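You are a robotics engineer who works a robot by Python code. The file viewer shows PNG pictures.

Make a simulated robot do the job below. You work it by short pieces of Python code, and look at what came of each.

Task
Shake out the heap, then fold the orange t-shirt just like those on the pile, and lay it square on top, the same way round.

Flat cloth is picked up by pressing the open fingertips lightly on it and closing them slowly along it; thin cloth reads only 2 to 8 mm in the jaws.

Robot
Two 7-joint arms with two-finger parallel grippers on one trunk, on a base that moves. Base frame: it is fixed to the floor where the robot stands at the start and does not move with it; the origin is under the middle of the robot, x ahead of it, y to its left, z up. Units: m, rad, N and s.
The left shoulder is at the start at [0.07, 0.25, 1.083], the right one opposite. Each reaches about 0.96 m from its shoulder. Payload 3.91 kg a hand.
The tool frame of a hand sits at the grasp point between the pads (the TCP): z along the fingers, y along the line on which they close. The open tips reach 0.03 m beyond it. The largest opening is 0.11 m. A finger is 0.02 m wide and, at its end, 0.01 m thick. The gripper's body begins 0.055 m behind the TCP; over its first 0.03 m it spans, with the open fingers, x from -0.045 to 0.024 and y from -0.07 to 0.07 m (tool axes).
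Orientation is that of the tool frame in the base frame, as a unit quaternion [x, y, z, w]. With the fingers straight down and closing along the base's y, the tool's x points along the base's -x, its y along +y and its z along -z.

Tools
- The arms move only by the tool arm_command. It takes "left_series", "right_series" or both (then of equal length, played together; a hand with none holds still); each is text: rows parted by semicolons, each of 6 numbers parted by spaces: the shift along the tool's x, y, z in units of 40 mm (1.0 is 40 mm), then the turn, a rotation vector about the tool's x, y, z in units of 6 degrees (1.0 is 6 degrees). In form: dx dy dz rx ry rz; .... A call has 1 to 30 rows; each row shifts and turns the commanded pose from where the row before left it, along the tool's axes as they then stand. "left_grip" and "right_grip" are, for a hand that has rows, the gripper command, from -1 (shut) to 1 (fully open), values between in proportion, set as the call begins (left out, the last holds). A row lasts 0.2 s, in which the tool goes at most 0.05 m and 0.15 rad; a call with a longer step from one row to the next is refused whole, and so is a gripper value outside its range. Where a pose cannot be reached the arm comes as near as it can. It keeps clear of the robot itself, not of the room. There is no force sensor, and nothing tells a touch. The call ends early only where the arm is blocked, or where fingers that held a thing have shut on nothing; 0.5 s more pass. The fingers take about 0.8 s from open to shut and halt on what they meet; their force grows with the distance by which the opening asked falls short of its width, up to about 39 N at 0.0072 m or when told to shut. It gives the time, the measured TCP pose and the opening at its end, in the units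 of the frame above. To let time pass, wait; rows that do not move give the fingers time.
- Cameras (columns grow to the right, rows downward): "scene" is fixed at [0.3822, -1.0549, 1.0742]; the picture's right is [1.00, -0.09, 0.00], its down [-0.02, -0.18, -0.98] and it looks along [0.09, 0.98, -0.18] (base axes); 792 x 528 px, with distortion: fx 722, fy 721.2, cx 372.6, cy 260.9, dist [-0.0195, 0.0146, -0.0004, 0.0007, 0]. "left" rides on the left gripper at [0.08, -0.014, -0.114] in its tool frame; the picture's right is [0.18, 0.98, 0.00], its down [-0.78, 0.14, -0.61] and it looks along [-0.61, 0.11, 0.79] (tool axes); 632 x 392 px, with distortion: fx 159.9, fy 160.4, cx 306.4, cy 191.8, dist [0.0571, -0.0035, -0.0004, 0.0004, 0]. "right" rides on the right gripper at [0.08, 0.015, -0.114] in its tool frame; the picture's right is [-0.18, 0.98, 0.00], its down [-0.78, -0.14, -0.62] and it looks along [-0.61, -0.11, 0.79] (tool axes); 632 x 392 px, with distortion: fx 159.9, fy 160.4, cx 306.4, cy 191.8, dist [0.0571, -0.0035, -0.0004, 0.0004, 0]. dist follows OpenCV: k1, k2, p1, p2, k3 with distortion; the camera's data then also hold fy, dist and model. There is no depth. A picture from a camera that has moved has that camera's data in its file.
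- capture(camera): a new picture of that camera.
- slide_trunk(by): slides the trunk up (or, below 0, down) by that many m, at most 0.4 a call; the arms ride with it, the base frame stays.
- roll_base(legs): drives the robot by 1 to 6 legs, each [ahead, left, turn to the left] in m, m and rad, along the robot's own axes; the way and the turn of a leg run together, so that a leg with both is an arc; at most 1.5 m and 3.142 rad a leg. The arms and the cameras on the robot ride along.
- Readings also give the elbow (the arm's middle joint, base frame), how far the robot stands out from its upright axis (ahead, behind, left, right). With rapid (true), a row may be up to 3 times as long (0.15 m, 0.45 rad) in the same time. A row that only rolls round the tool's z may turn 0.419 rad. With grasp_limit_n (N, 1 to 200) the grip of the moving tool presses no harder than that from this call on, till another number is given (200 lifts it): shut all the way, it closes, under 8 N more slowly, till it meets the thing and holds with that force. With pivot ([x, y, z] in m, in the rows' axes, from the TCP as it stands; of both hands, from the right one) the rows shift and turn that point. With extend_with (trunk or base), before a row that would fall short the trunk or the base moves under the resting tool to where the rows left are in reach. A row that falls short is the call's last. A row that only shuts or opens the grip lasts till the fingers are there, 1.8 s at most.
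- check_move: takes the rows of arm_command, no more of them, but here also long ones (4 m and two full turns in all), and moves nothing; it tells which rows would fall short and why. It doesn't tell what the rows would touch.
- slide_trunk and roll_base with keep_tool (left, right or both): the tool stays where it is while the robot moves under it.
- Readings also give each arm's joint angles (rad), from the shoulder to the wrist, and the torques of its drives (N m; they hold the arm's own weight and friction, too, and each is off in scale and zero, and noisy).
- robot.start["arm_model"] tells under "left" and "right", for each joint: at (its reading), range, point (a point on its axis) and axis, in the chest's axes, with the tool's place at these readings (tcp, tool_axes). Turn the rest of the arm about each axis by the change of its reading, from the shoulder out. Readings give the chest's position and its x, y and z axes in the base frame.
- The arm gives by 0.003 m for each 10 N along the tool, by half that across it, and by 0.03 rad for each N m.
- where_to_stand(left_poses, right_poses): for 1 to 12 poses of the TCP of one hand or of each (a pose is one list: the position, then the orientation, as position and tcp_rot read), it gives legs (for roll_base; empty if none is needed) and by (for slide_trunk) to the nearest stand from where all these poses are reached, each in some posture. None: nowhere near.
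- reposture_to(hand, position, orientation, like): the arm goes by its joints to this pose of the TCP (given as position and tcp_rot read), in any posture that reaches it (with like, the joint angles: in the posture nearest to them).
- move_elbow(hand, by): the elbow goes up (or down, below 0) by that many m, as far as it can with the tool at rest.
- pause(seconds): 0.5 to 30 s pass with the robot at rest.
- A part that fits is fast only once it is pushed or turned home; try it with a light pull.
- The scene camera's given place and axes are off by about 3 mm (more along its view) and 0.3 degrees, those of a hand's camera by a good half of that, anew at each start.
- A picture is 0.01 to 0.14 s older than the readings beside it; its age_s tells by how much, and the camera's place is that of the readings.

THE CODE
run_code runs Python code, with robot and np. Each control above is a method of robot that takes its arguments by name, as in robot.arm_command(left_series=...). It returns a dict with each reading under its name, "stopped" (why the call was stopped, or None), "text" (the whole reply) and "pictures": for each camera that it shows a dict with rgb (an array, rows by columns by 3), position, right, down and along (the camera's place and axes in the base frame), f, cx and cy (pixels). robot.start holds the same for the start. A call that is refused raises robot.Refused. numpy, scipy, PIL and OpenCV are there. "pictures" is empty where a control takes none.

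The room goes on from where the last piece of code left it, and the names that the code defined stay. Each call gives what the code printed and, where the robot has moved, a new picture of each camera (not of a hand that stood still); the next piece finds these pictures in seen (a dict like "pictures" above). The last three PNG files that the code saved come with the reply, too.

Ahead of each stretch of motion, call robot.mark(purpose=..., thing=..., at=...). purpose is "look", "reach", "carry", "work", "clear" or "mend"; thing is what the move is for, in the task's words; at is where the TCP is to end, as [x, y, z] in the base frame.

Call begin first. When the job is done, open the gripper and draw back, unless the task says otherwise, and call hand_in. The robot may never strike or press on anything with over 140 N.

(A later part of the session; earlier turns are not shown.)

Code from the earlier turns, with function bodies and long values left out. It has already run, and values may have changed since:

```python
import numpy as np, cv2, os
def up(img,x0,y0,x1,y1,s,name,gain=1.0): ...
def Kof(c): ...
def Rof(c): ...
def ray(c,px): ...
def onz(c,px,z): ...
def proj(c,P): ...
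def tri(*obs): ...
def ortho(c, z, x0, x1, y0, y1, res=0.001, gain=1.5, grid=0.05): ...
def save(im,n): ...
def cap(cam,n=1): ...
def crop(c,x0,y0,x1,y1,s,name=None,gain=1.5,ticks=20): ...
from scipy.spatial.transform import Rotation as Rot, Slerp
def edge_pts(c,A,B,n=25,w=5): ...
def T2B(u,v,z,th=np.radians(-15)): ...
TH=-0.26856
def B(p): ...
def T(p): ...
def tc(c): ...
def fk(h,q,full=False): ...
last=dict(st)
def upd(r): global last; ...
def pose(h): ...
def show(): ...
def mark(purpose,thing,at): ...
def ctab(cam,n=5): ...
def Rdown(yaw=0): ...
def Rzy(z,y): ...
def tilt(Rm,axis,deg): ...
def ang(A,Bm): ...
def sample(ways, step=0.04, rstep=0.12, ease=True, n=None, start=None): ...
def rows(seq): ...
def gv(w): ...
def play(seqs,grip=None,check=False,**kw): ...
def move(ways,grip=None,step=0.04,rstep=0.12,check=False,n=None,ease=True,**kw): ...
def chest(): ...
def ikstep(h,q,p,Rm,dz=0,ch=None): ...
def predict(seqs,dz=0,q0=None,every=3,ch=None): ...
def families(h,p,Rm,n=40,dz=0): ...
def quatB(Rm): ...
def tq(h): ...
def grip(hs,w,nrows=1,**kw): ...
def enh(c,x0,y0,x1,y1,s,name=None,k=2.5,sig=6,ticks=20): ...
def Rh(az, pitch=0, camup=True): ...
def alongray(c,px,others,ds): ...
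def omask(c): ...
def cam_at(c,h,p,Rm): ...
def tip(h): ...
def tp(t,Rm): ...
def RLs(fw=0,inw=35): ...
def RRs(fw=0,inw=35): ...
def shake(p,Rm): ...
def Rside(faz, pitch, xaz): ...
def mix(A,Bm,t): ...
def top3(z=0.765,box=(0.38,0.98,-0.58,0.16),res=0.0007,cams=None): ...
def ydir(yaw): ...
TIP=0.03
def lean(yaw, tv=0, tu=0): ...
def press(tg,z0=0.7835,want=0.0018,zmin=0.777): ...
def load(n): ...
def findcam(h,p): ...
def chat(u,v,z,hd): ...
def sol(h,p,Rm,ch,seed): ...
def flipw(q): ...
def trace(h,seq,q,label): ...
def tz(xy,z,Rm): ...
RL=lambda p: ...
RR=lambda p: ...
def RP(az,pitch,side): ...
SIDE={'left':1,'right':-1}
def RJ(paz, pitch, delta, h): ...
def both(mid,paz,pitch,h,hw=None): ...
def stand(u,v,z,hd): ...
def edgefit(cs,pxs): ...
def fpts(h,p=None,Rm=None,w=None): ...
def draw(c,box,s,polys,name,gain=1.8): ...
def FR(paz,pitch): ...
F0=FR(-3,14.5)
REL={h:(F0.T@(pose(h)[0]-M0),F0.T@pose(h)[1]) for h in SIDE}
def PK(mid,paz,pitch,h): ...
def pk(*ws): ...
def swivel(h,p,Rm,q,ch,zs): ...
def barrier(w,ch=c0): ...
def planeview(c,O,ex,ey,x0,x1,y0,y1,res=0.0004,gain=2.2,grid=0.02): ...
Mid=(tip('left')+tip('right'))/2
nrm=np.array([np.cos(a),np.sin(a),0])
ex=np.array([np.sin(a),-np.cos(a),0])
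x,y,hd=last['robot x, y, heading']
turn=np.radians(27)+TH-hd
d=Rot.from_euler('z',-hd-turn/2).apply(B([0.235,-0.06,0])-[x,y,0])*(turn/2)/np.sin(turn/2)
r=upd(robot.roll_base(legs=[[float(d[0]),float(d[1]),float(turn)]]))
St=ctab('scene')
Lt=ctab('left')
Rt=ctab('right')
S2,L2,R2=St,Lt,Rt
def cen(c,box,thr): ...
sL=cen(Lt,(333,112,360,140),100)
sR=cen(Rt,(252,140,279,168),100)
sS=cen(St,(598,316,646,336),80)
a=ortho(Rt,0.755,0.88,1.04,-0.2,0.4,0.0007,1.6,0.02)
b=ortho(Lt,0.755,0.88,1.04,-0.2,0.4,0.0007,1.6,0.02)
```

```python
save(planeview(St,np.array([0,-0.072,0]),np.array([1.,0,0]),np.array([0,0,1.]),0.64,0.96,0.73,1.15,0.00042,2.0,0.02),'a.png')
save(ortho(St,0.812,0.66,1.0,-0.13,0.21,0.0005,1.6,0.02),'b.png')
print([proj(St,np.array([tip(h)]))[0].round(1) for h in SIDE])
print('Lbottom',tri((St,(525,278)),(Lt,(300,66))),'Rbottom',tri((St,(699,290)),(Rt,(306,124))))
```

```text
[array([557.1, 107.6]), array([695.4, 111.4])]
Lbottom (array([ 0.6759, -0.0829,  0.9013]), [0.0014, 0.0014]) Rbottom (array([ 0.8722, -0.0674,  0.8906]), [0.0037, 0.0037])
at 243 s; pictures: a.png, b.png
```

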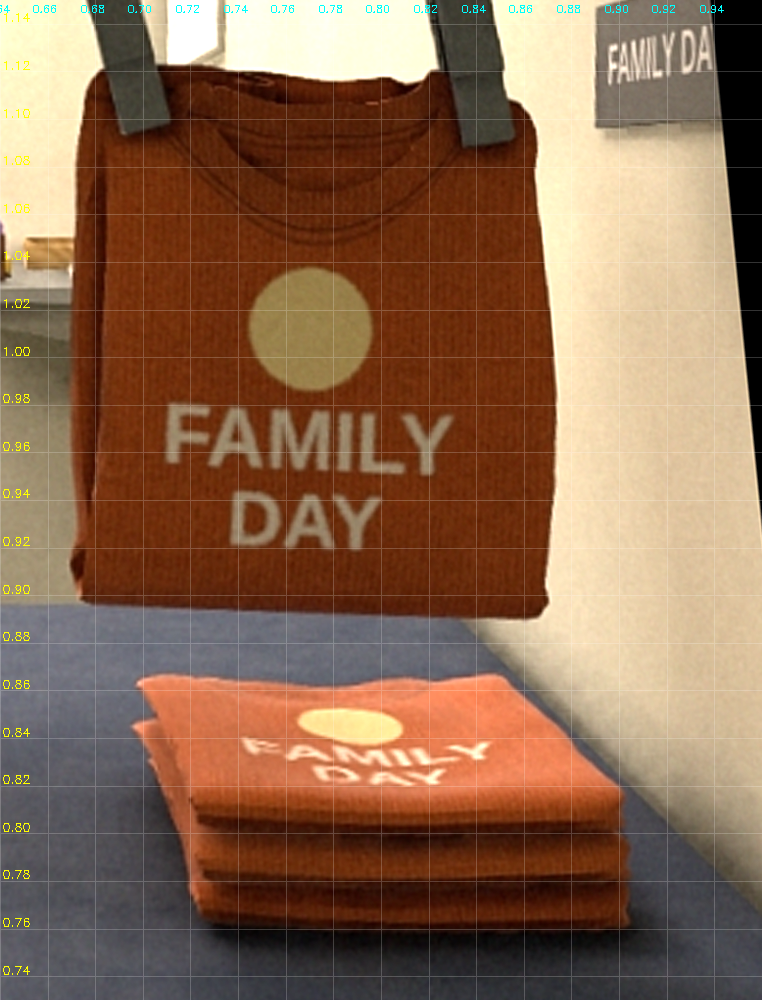

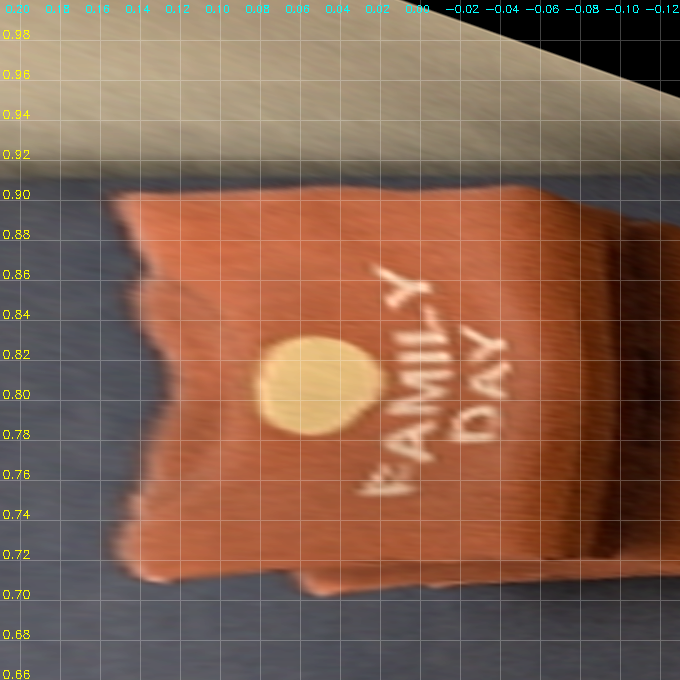

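```python
F1=FR(-1,14.5); REL={h:(F1.T@F0@REL[h][0],F1.T@F0@REL[h][1]) for h in SIDE}; F0=F1
print([(REL[h][0]+REL[h][1][:,2]*TIP).round(4) for h in SIDE])
W1=[([0.805,-0.088,1.055],90,90),([0.816,-0.097,1.02],90.7,90),([0.816,-0.09,0.996],90.7,91),([0.816,-0.05,0.988],90.7,98),([0.8155,-0.005,0.967],90.7,106)]
W2=[([0.815,0.04,0.933],90.7,113),([0.8145,0.08,0.888],90.7,120),([0.814,0.103,0.853],90.7,125),([0.8135,0.116,0.836],90.7,127),([0.8135,0.175,0.84],90.7,127)]
sq=sample(pk(*W1,*W2),0.02,0.08); predict(sq,every=4); r=play(sq,check=True)
print('cam u max',max((p+Rm@np.array([0.08,0.015,-0.114]))[0] for p,Rm in sq['right']))
```

```text
[array([-0.0001,  0.0727,  0.0003]), array([ 0.0001, -0.0727, -0.0003])]
left 0 [ 0.7  -0.06  1.12] [ 1.74 -0.11 -1.58  1.77  1.47 -1.48  1.4 ] 
left 4 [ 0.73 -0.09  1.07] [ 1.67 -0.21 -1.66  1.64  1.37 -1.41  1.42] 
left 8 [ 0.73 -0.06  1.02] [ 1.58 -0.11 -1.73  1.69  1.28 -1.28  1.43] 
left 12 [0.73 0.01 0.99] [ 1.48  0.15 -1.72  1.81  1.24 -1.08  1.33] 
left 16 [0.73 0.07 0.94] [ 1.36  0.34 -1.74  1.82  1.24 -0.88  1.17] 
left 20 [0.73 0.12 0.88] [ 1.23  0.46 -1.74  1.73  1.38 -0.68  0.89] 
left 24 [0.73 0.18 0.86] [ 1.17  0.57 -1.69  1.66  1.58 -0.66  0.59] 
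left 25 [0.73 0.19 0.86] [ 1.17  0.59 -1.68  1.66  1.61 -0.67  0.55] 
right 0 [ 0.84 -0.07  1.12] [ 1.56  0.94 -1.44  2.03  1.43 -1.7  -1.58] 
right 4 [ 0.88 -0.09  1.07] [ 1.49  1.   -1.48  1.99  1.31 -1.59 -1.7 ] 
right 8 [ 0.88 -0.06  1.02] [ 1.44  0.87 -1.55  1.9   1.23 -1.6  -1.67] 
right 12 [0.88 0.01 0.99] [ 1.44  0.59 -1.63  1.69  1.21 -1.74 -1.63] 
right 16 [0.88 0.07 0.94] [ 1.4   0.35 -1.71  1.42  1.18 -1.8  -1.66] 
right 20 [0.88 0.12 0.88] [ 1.32  0.12 -1.79  1.08  1.15 -1.81 -1.74] 
right 24 [0.88 0.18 0.86] [ 1.27 -0.14 -1.81  0.67  1.13 -1.77 -1.89] 
right 25 [0.88 0.19 0.86] [ 1.27 -0.19 -1.82  0.58  1.13 -1.76 -1.93] 
25 rows; every row is in reach
cam u max 0.9331874615494958
at 243 s; pictures: scene
```

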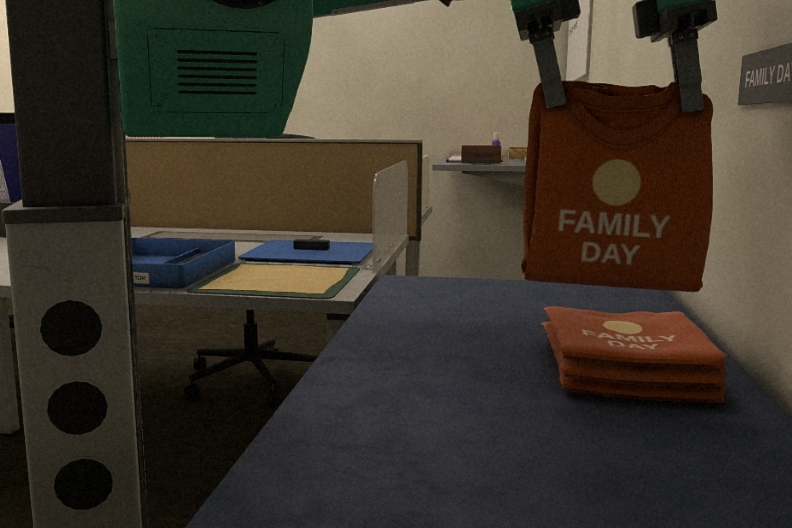

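```python
r=move(pk(*W1),step=0.011,rstep=0.05)
show(); print(tip('left').round(4),tip('right').round(4))
St=ctab('scene',3);Lt=ctab('left',3);Rt=ctab('right',3)
crop(St,500,150,790,420,3.4,'a.png',1.8)
crop(Lt,180,0,450,220,4,'b.png',1.6)
crop(Rt,170,0,440,220,4,'c.png',1.6)
```

```text
left p [0.7354 0.003  0.9936] z [ 0.29 -0.25 -0.92] y [ 0.    0.97 -0.26] w 0.0065 q [ 1.49  0.13 -1.71  1.82  1.23 -1.11  1.35] elb [0.54 0.39 1.22]
right p [0.8827 0.005  0.9941] z [ 0.23 -0.28 -0.93] y [-0.01 -0.96  0.29] w 0.0067 q [ 1.44  0.62 -1.61  1.72  1.2  -1.75 -1.62] elb [ 0.81 -0.31  1.21]
clock 247.6 stopped None chest [ 0.247 -0.066  1.258]
[ 0.7441 -0.0045  0.9659] [ 0.8897 -0.0034  0.9662]
at 248 s; pictures: scene, right, left, a.png, b.png, c.png
```

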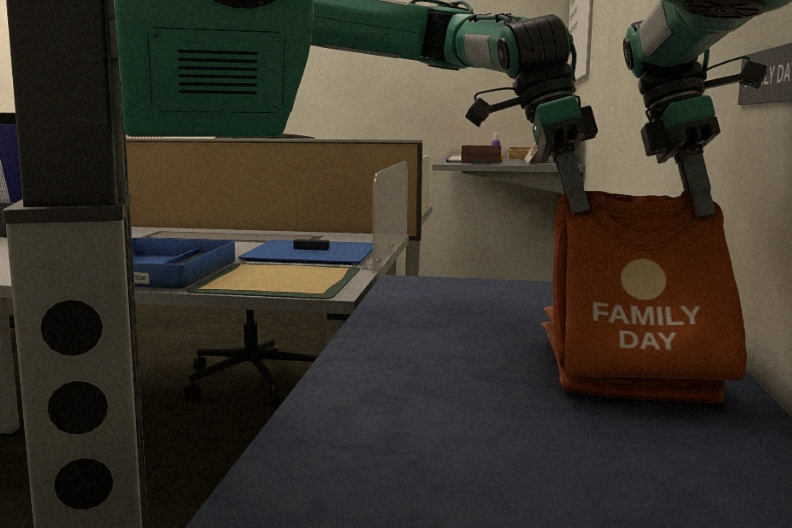

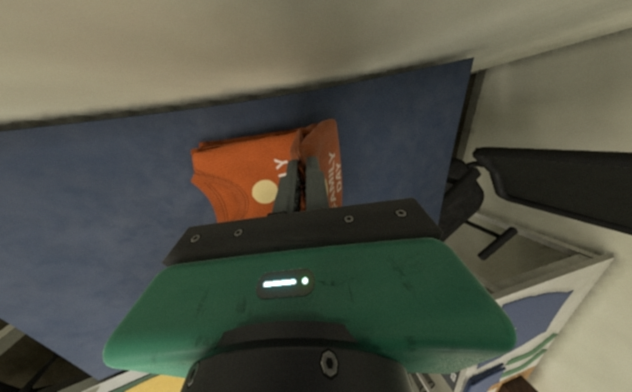

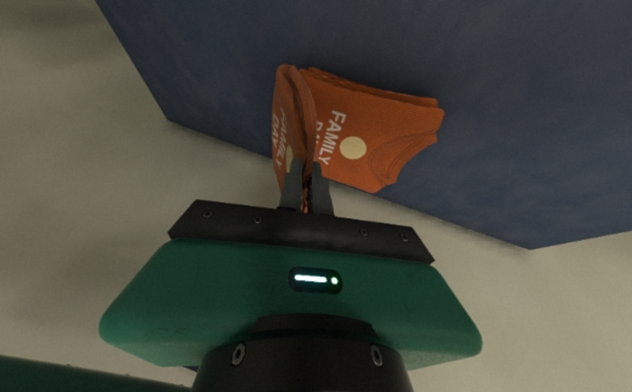

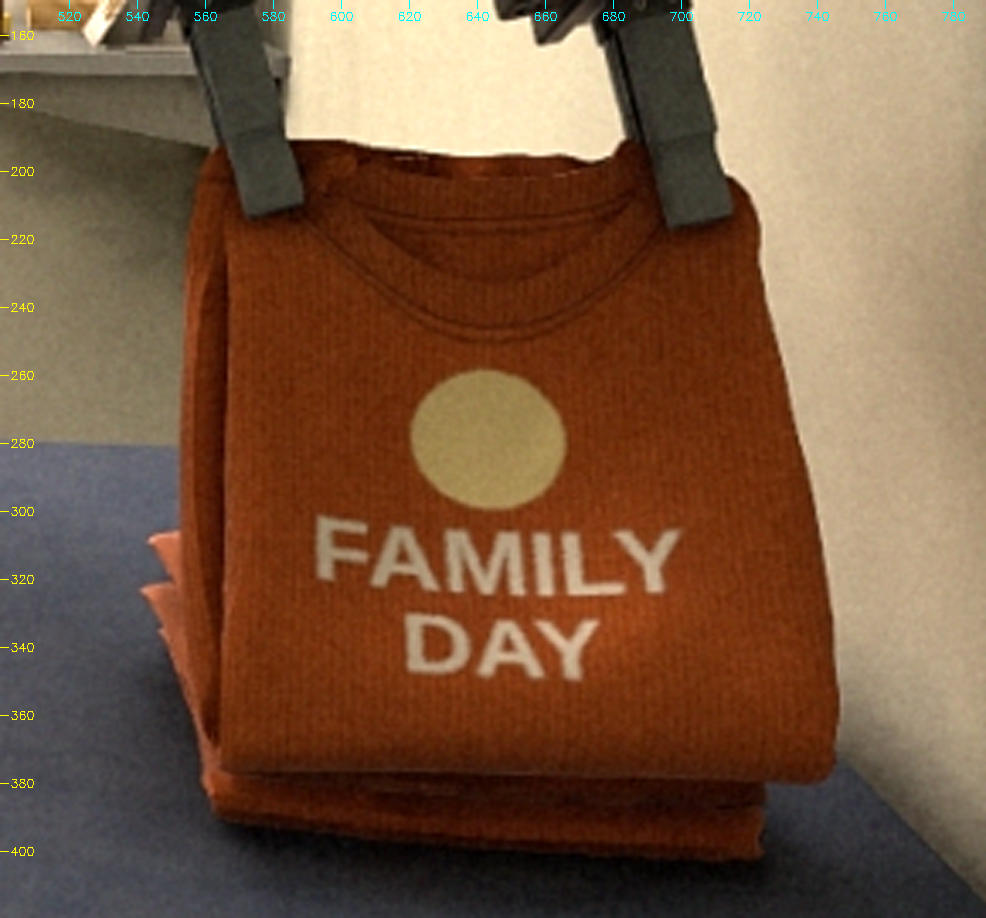

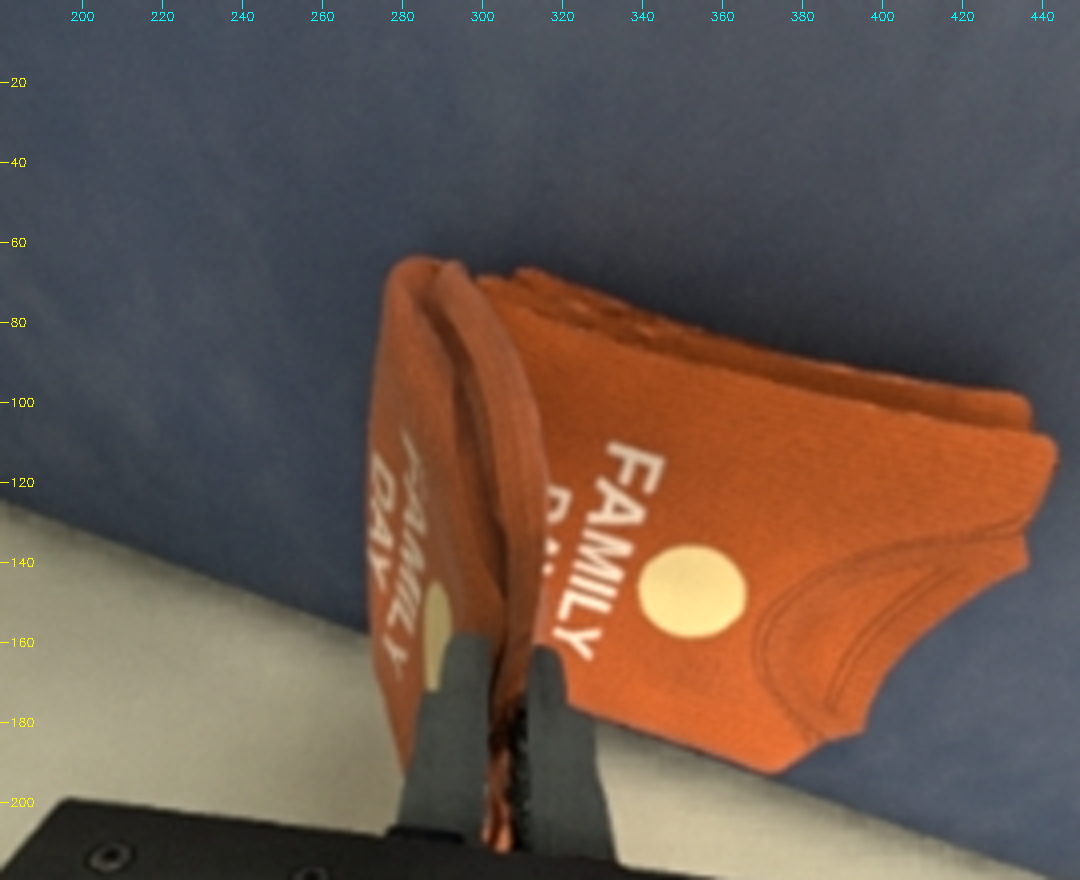

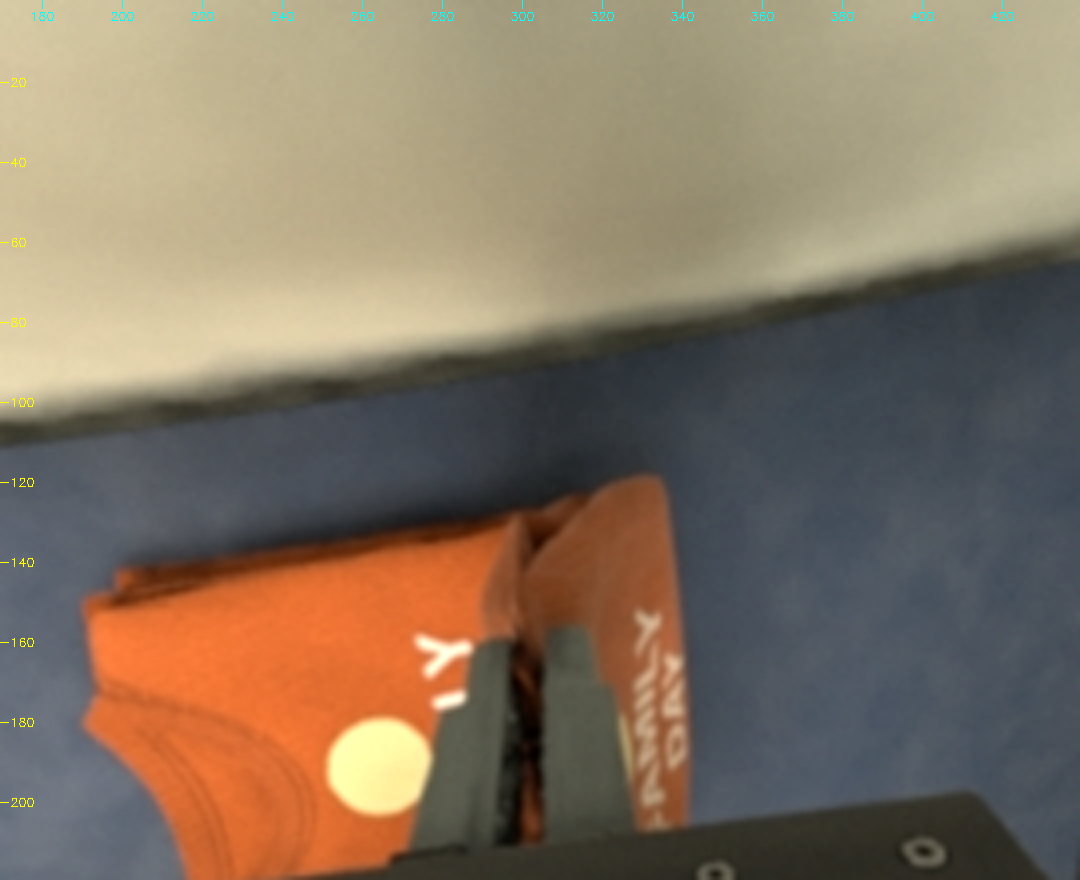

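```python
print('Lbottom',tri((St,(565,375)),(Lt,(282,65))),'Rbottom',tri((St,(744,377)),(Rt,(333,119))))
a=ortho(Lt,0.812,0.66,1.0,-0.15,0.19,0.0005,1.4,0.02); b=ortho(Rt,0.812,0.66,1.0,-0.15,0.19,0.0005,1.4,0.02)
save(np.hstack([a,b]),'b.png')
save(planeview(St,np.array([0,-0.10,0]),np.array([1.,0,0]),np.array([0,0,1.]),0.64,0.96,0.73,1.02,0.00042,2.0,0.02),'a.png')
```

```text
Lbottom (array([ 0.7258, -0.1035,  0.7946]), [0.0029, 0.0029]) Rbottom (array([ 0.919 , -0.102 ,  0.8026]), [0.005, 0.005])
at 248 s; pictures: b.png, a.png
```

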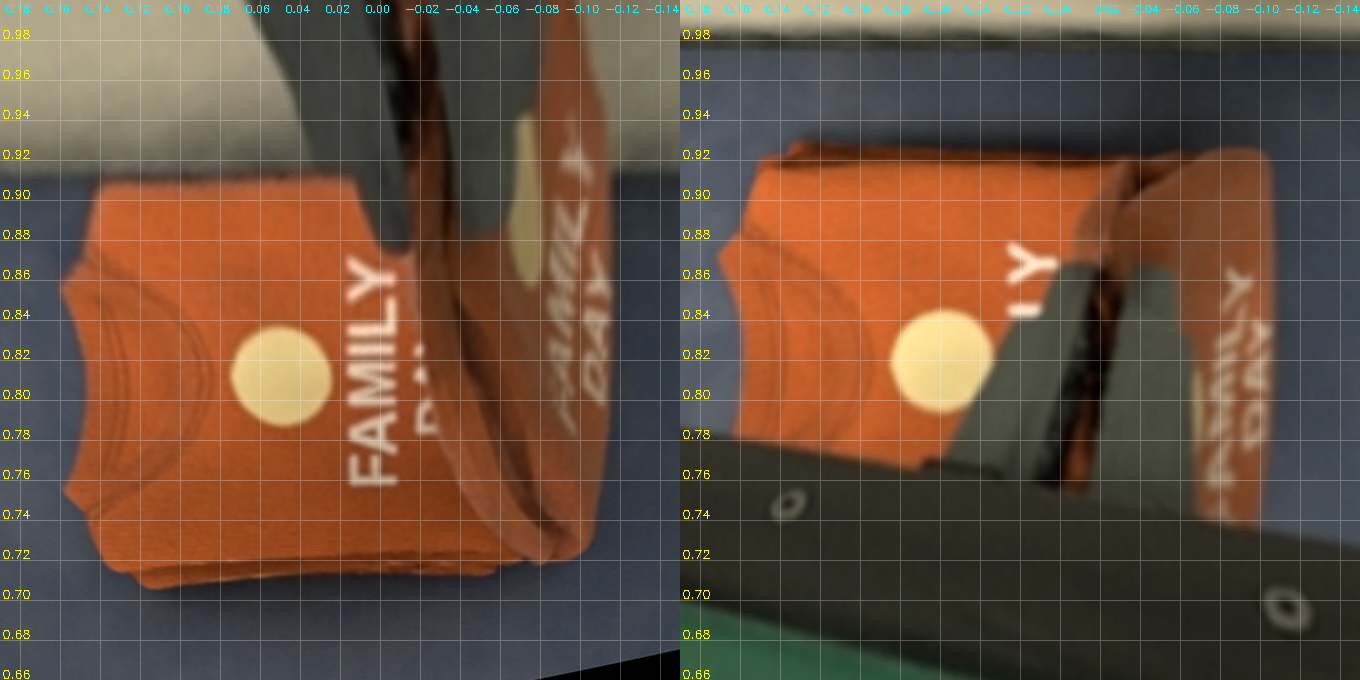

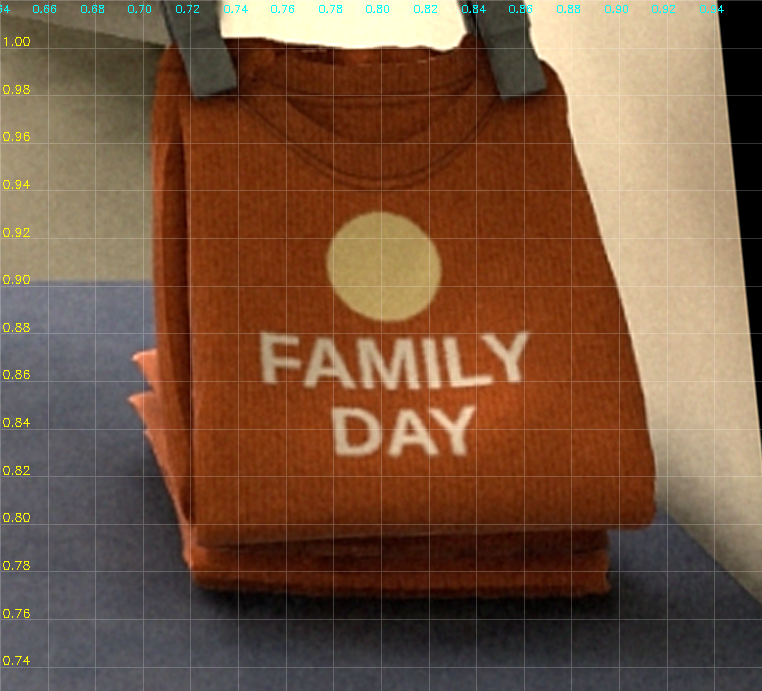

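```python
W2=[([0.8145,0.028,0.963],90.7,111),([0.8135,0.06,0.93],90.7,117),([0.813,0.086,0.888],90.7,123),([0.8125,0.101,0.855],90.7,127)]
r=move(pk(*W2),step=0.010,rstep=0.05)
show(); print(tip('left').round(4),tip('right').round(4))
St=ctab('scene',3);Lt=ctab('left',3);Rt=ctab('right',3)
crop(St,510,220,770,420,4,'a.png',1.6)
crop(Lt,170,20,430,230,4,'b.png',1.6)
crop(Rt,210,60,450,230,4,'c.png',1.6)
```

```text
left p [0.7309 0.1177 0.8785] z [ 0.3  -0.57 -0.77] y [ 0.    0.8  -0.59] w 0.0065 q [ 1.2   0.48 -1.71  1.74  1.4  -0.66  0.84] elb [0.43 0.49 1.12]
right p [0.8771 0.1196 0.8778] z [ 0.24 -0.59 -0.77] y [ 0.   -0.79  0.61] w 0.0067 q [ 1.34  0.1  -1.85  1.07  1.19 -1.82 -1.74] elb [ 0.77 -0.11  1.16]
clock 256.5 stopped None chest [ 0.247 -0.064  1.257]
[0.7398 0.1006 0.8555] [0.8843 0.1019 0.8547]
at 257 s; pictures: scene, right, left, a.png, b.png, c.png
```

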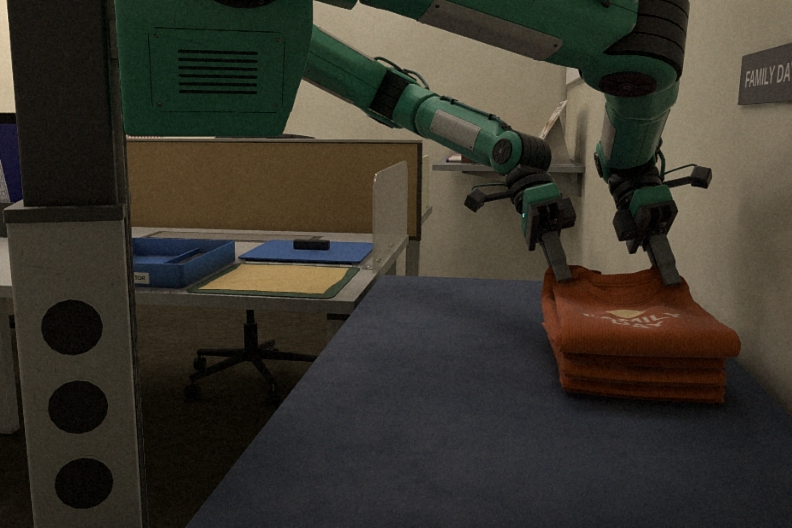

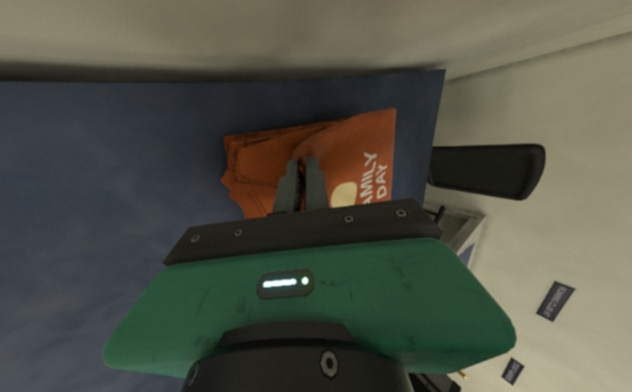

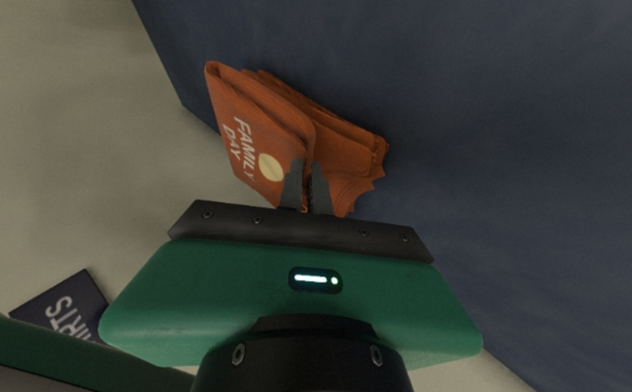

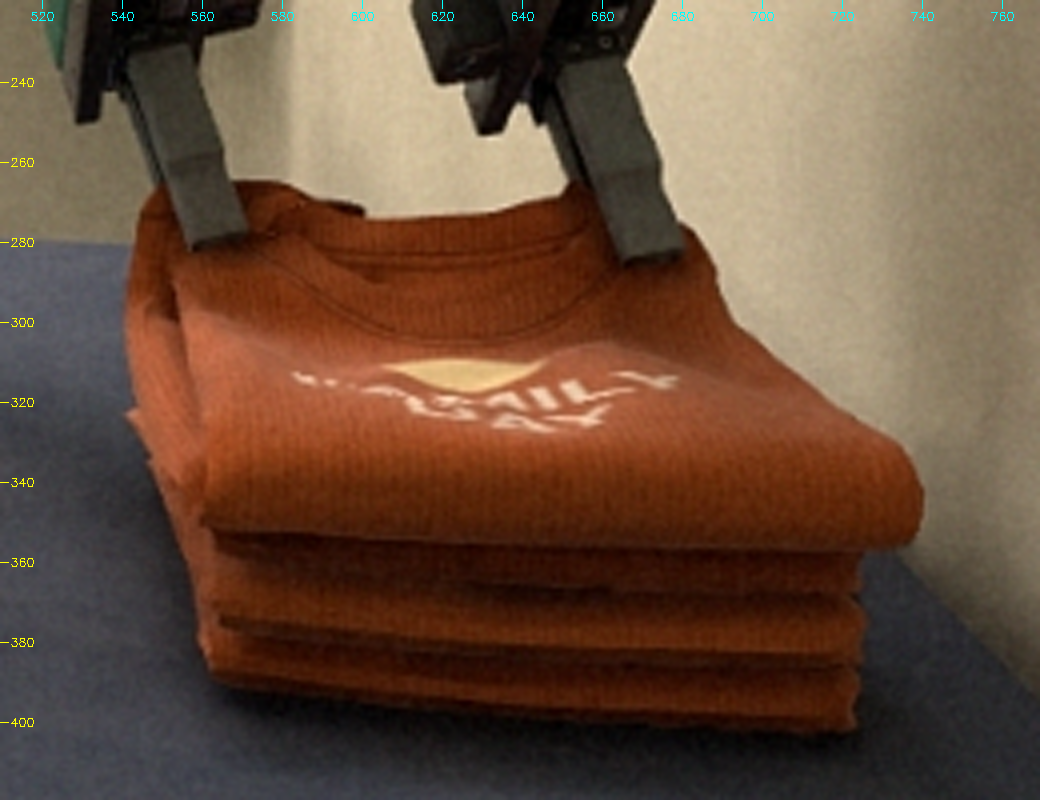

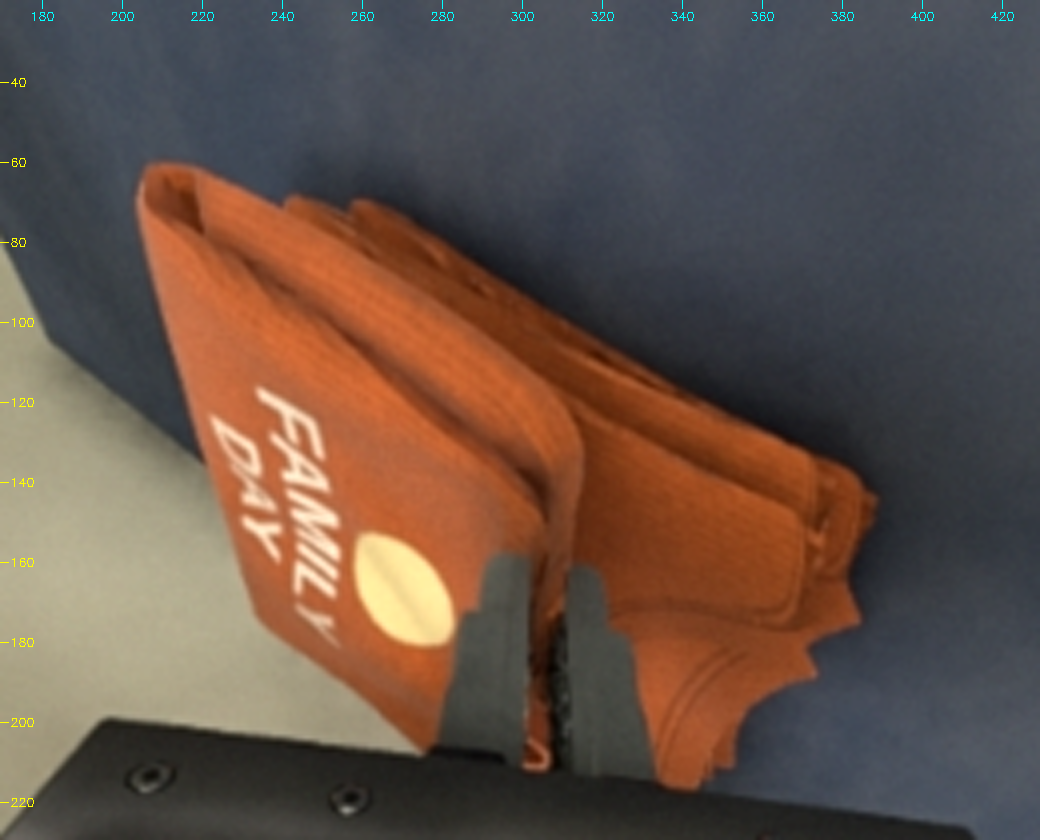

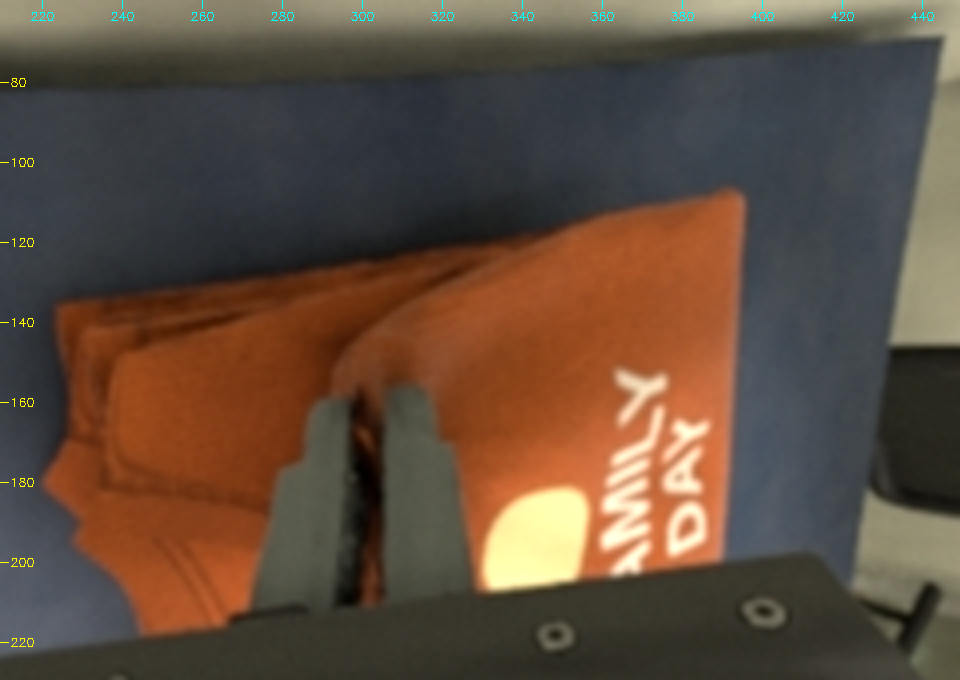

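```python
print('fold L',tri((St,(562,342)),(Lt,(204,66))),'fold R',tri((St,(739,343)),(Rt,(395,108))))
print('pile shoulder (L cam two views)',tri((L2,(402,91)),(Lt,(370,150))),' R',tri((R2,(218,123)),(Rt,(238,148))))
a=ortho(Lt,0.812,0.66,1.0,-0.15,0.19,0.0005,1.8,0.02); b=ortho(Rt,0.812,0.66,1.0,-0.15,0.19,0.0005,1.8,0.02)
save(np.hstack([a,b]),'b.png')
a=ortho(Lt,0.833,0.66,1.0,-0.15,0.19,0.0005,1.5,0.02); b=ortho(Rt,0.833,0.66,1.0,-0.15,0.19,0.0005,1.5,0.02)
save(np.hstack([a,b]),'c.png')
save(planeview(St,np.array([0,-0.078,0]),np.array([1.,0,0]),np.array([0,0,1.]),0.66,0.96,0.73,0.94,0.00033,2.0,0.02),'a.png')
```

```text
fold L (array([ 0.7225, -0.0906,  0.8312]), [0.0043, 0.0043]) fold R (array([ 0.9151, -0.0818,  0.8362]), [0.0036, 0.0036])
pile shoulder (L cam two views) (array([0.7188, 0.1395, 0.8084]), [0.0016, 0.0016])  R (array([0.9157, 0.1502, 0.8074]), [0.002, 0.002])
at 257 s; pictures: b.png, c.png, a.png
```

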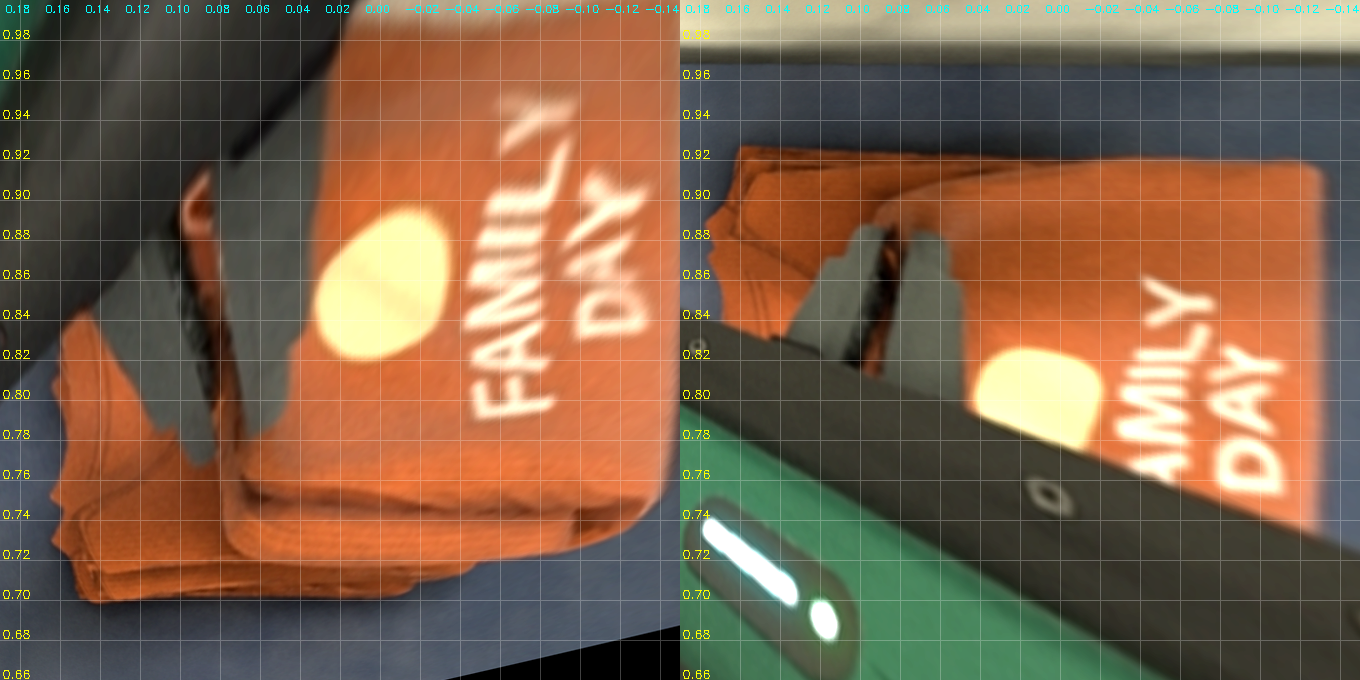

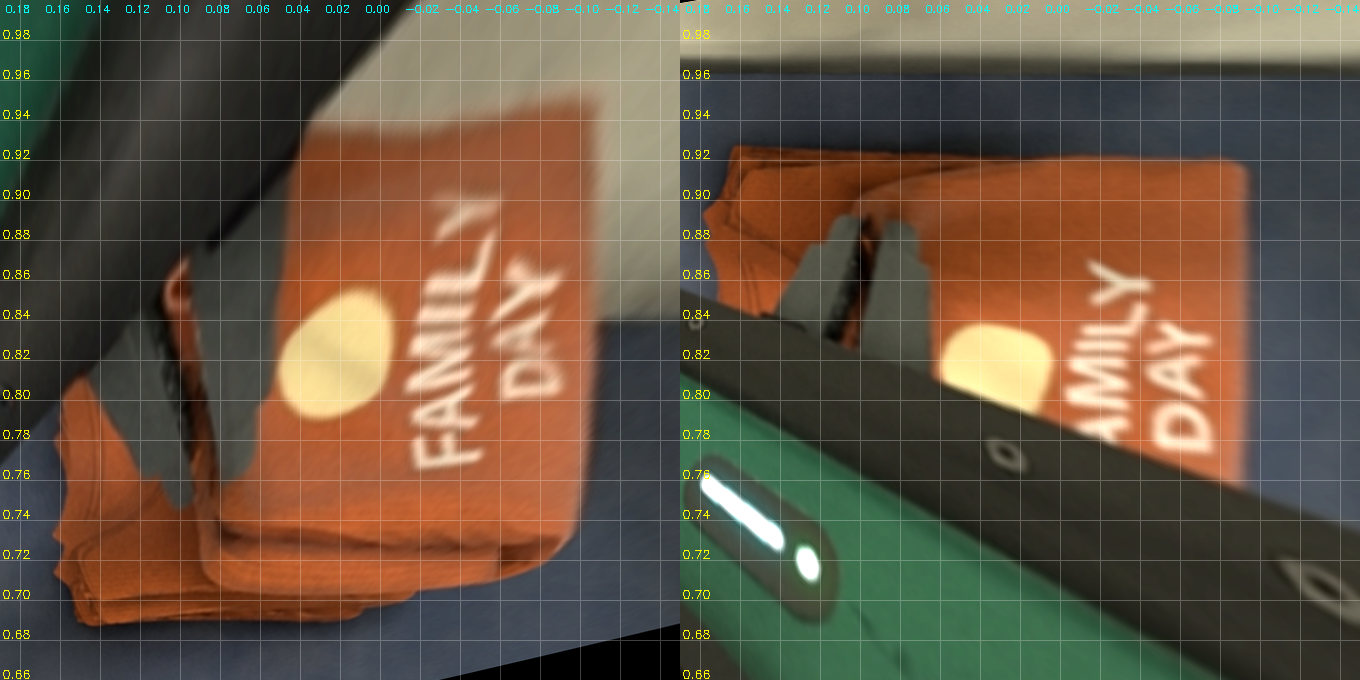

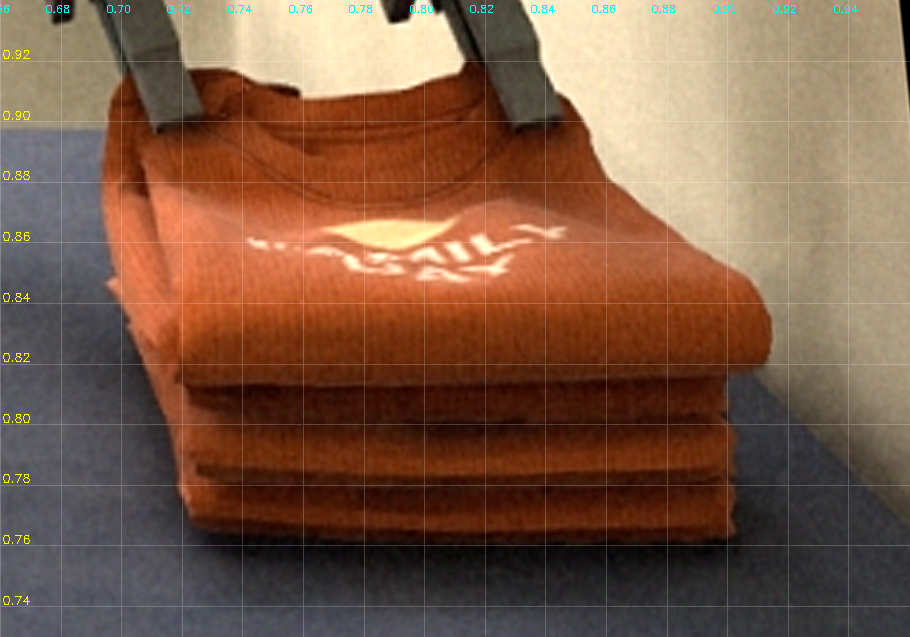

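```python
ways=pk(([0.815,0.112,0.842],91.3,129),([0.8155,0.1205,0.832],91.5,130))
ways['right']=[(p+np.array([0.001,0,0]),Rm) for p,Rm in ways['right']]
r=move(ways,step=0.006,rstep=0.04)
show(); print(tip('left').round(4),tip('right').round(4))
St=ctab('scene',3);Lt=ctab('left',3);Rt=ctab('right',3)
save(planeview(St,np.array([0,-0.078,0]),np.array([1.,0,0]),np.array([0,0,1.]),0.66,0.96,0.73,0.94,0.00033,2.0,0.02),'a.png')
crop(Lt,160,30,400,230,4.3,'b.png',1.7)
crop(Rt,220,60,460,230,4.3,'c.png',1.7)
```

```text
left p [0.7329 0.1365 0.855 ] z [ 0.3  -0.6  -0.74] y [-0.01  0.77 -0.63] w 0.0067 q [ 1.14  0.51 -1.69  1.68  1.5  -0.62  0.7 ] elb [0.41 0.49 1.11]
right p [0.8819 0.1414 0.8548] z [ 0.25 -0.62 -0.74] y [ 0.   -0.76  0.64] w 0.0067 q [ 1.3  -0.02 -1.87  0.87  1.16 -1.8  -1.82] elb [ 0.75 -0.07  1.14]
clock 258.4 stopped None chest [ 0.246 -0.064  1.257]
[0.7419 0.1185 0.8328] [0.8893 0.1226 0.8326]
at 258 s; pictures: scene, right, left, a.png, b.png, c.png
```

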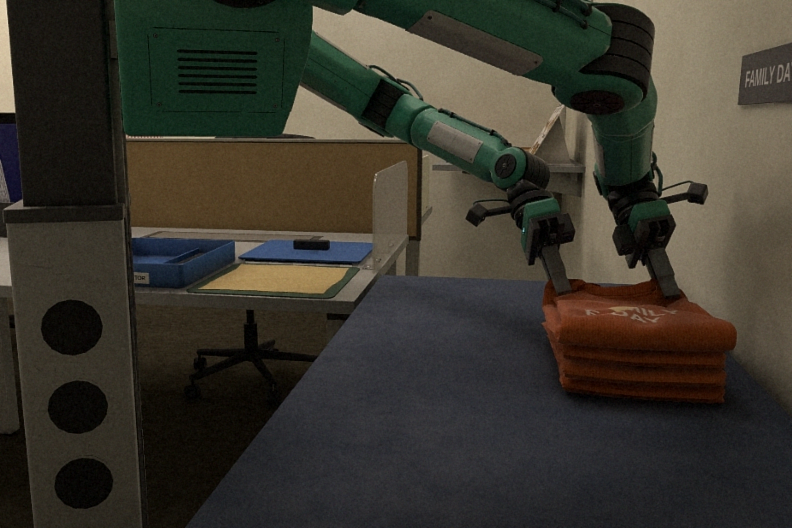

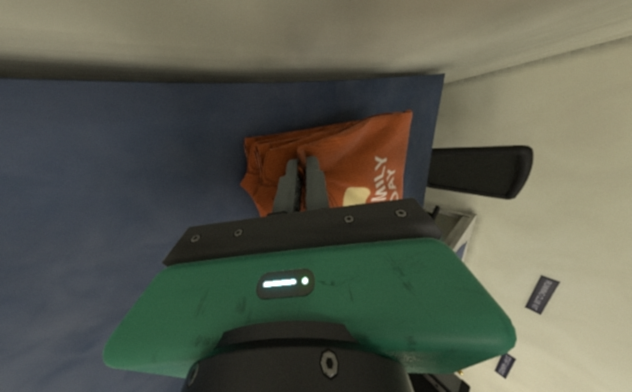

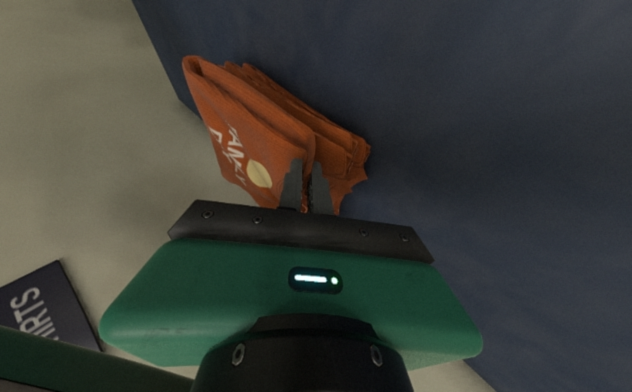

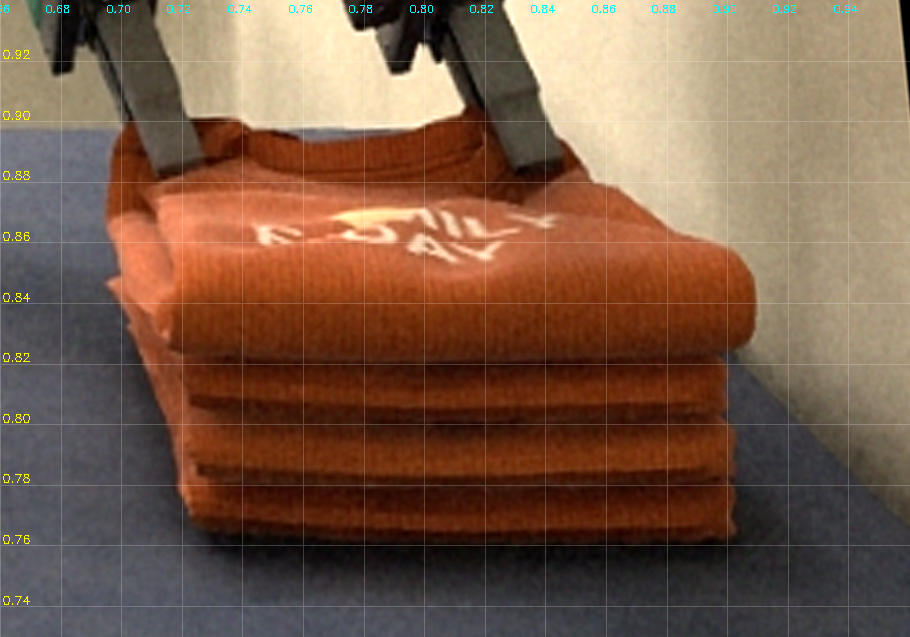

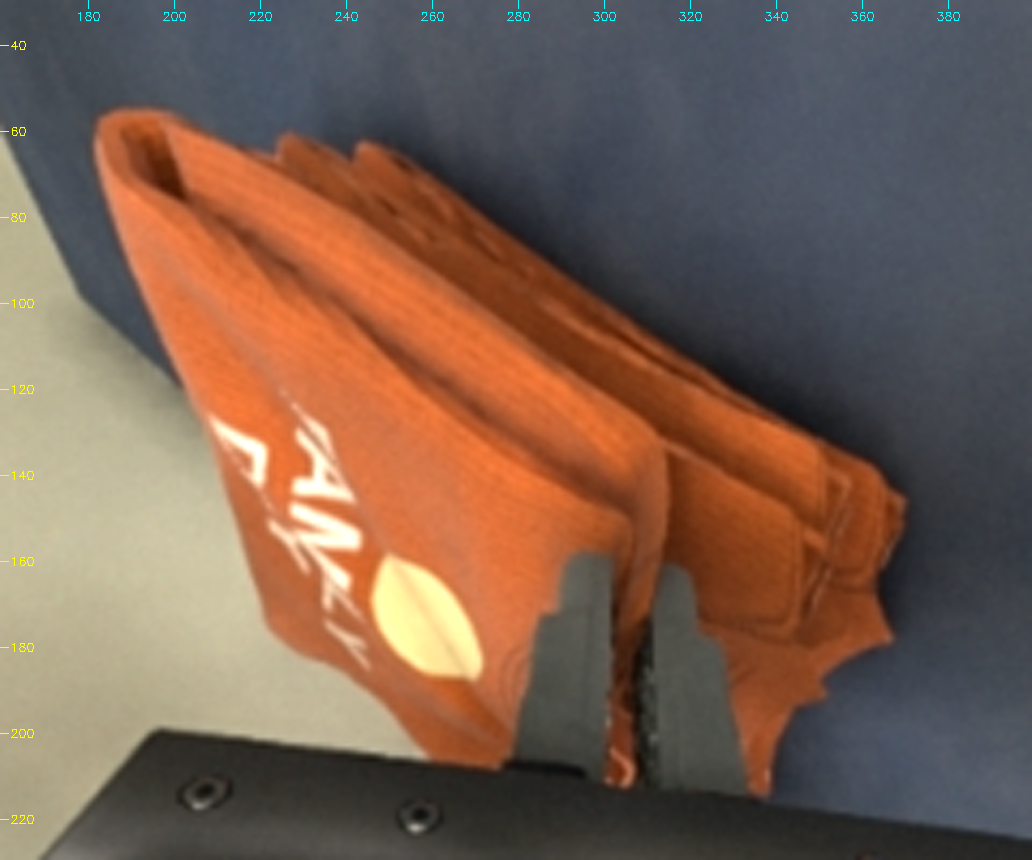

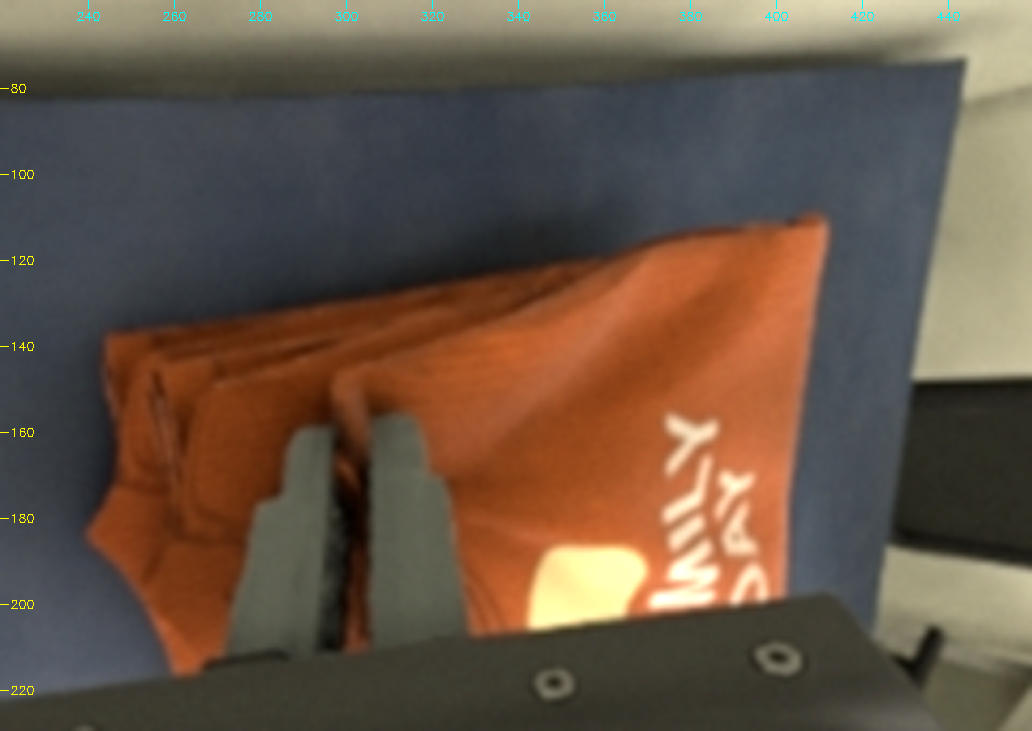

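```python
print('fold L',tri((St,(560,333)),(Lt,(182,60))),'fold R',tri((St,(735,335)),(Rt,(412,111))))
print('pile folds L (St & Lt)',tri((St,(566,375)),(Lt,(225,62))),tri((St,(566,387)),(Lt,(243,64))))
print('pile shoulder',tri((L2,(402,91)),(Lt,(346,151))),' R',tri((R2,(218,123)),(Rt,(268,150))))
```

```text
fold L (array([ 0.7211, -0.0765,  0.8384]), [0.0048, 0.0048]) fold R (array([ 0.913 , -0.0712,  0.8423]), [0.0032, 0.0032])
pile folds L (St & Lt) (array([ 0.7293, -0.0786,  0.7868]), [0.0033, 0.0033]) (array([ 0.7302, -0.0673,  0.7672]), [0.0022, 0.0022])
pile shoulder (array([0.7196, 0.1406, 0.8065]), [0.0014, 0.0014])  R (array([0.9151, 0.1489, 0.81  ]), [0.0025, 0.0025])
at 258 s; pictures: none, as the robot has not moved
```

```python
mark('clear','orange t-shirt: let go on the pile',[0.81,0.2,0.87])
p0={h:pose(h) for h in SIDE}
r=move({h:[(p0[h][0]+np.array([0,0,0.0005]),p0[h][1])] for h in SIDE},grip={'left':0.022,'right':0.022},n=2,ease=False)
print(last['left_grip_width'],last['right_grip_width'])
ways={h:[(p0[h][0]+np.array([-0.001,0.025,0.001]),p0[h][1]),(p0[h][0]+np.array([-0.003,0.052,0.006]),p0[h][1])] for h in SIDE}
r=move(ways,step=0.011)
show(); print(tip('left').round(4),tip('right').round(4))
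St=ctab('scene',3);Lt=ctab('left',3);Rt=ctab('right',3)
crop(St,510,220,770,420,4,'a.png',1.6)
crop(Lt,140,30,380,230,4.3,'b.png',1.7)
crop(Rt,240,60,480,230,4.3,'c.png',1.7)
```

```text
0.0218 0.0218
left p [0.7292 0.1885 0.8614] z [ 0.3  -0.6  -0.74] y [-0.01  0.78 -0.63] w 0.0218 q [ 1.14  0.6  -1.66  1.67  1.62 -0.65  0.55] elb [0.38 0.51 1.12]
right p [0.8789 0.1935 0.8607] z [ 0.25 -0.62 -0.74] y [ 0.   -0.76  0.64] w 0.0218 q [ 1.27 -0.2  -1.86  0.57  1.15 -1.78 -1.94] elb [ 0.7  -0.01  1.14]
clock 261.4 stopped None chest [ 0.246 -0.063  1.258]
[0.7382 0.1706 0.8391] [0.8862 0.1748 0.8385]
at 261 s; pictures: scene, right, left, a.png, b.png, c.png
```

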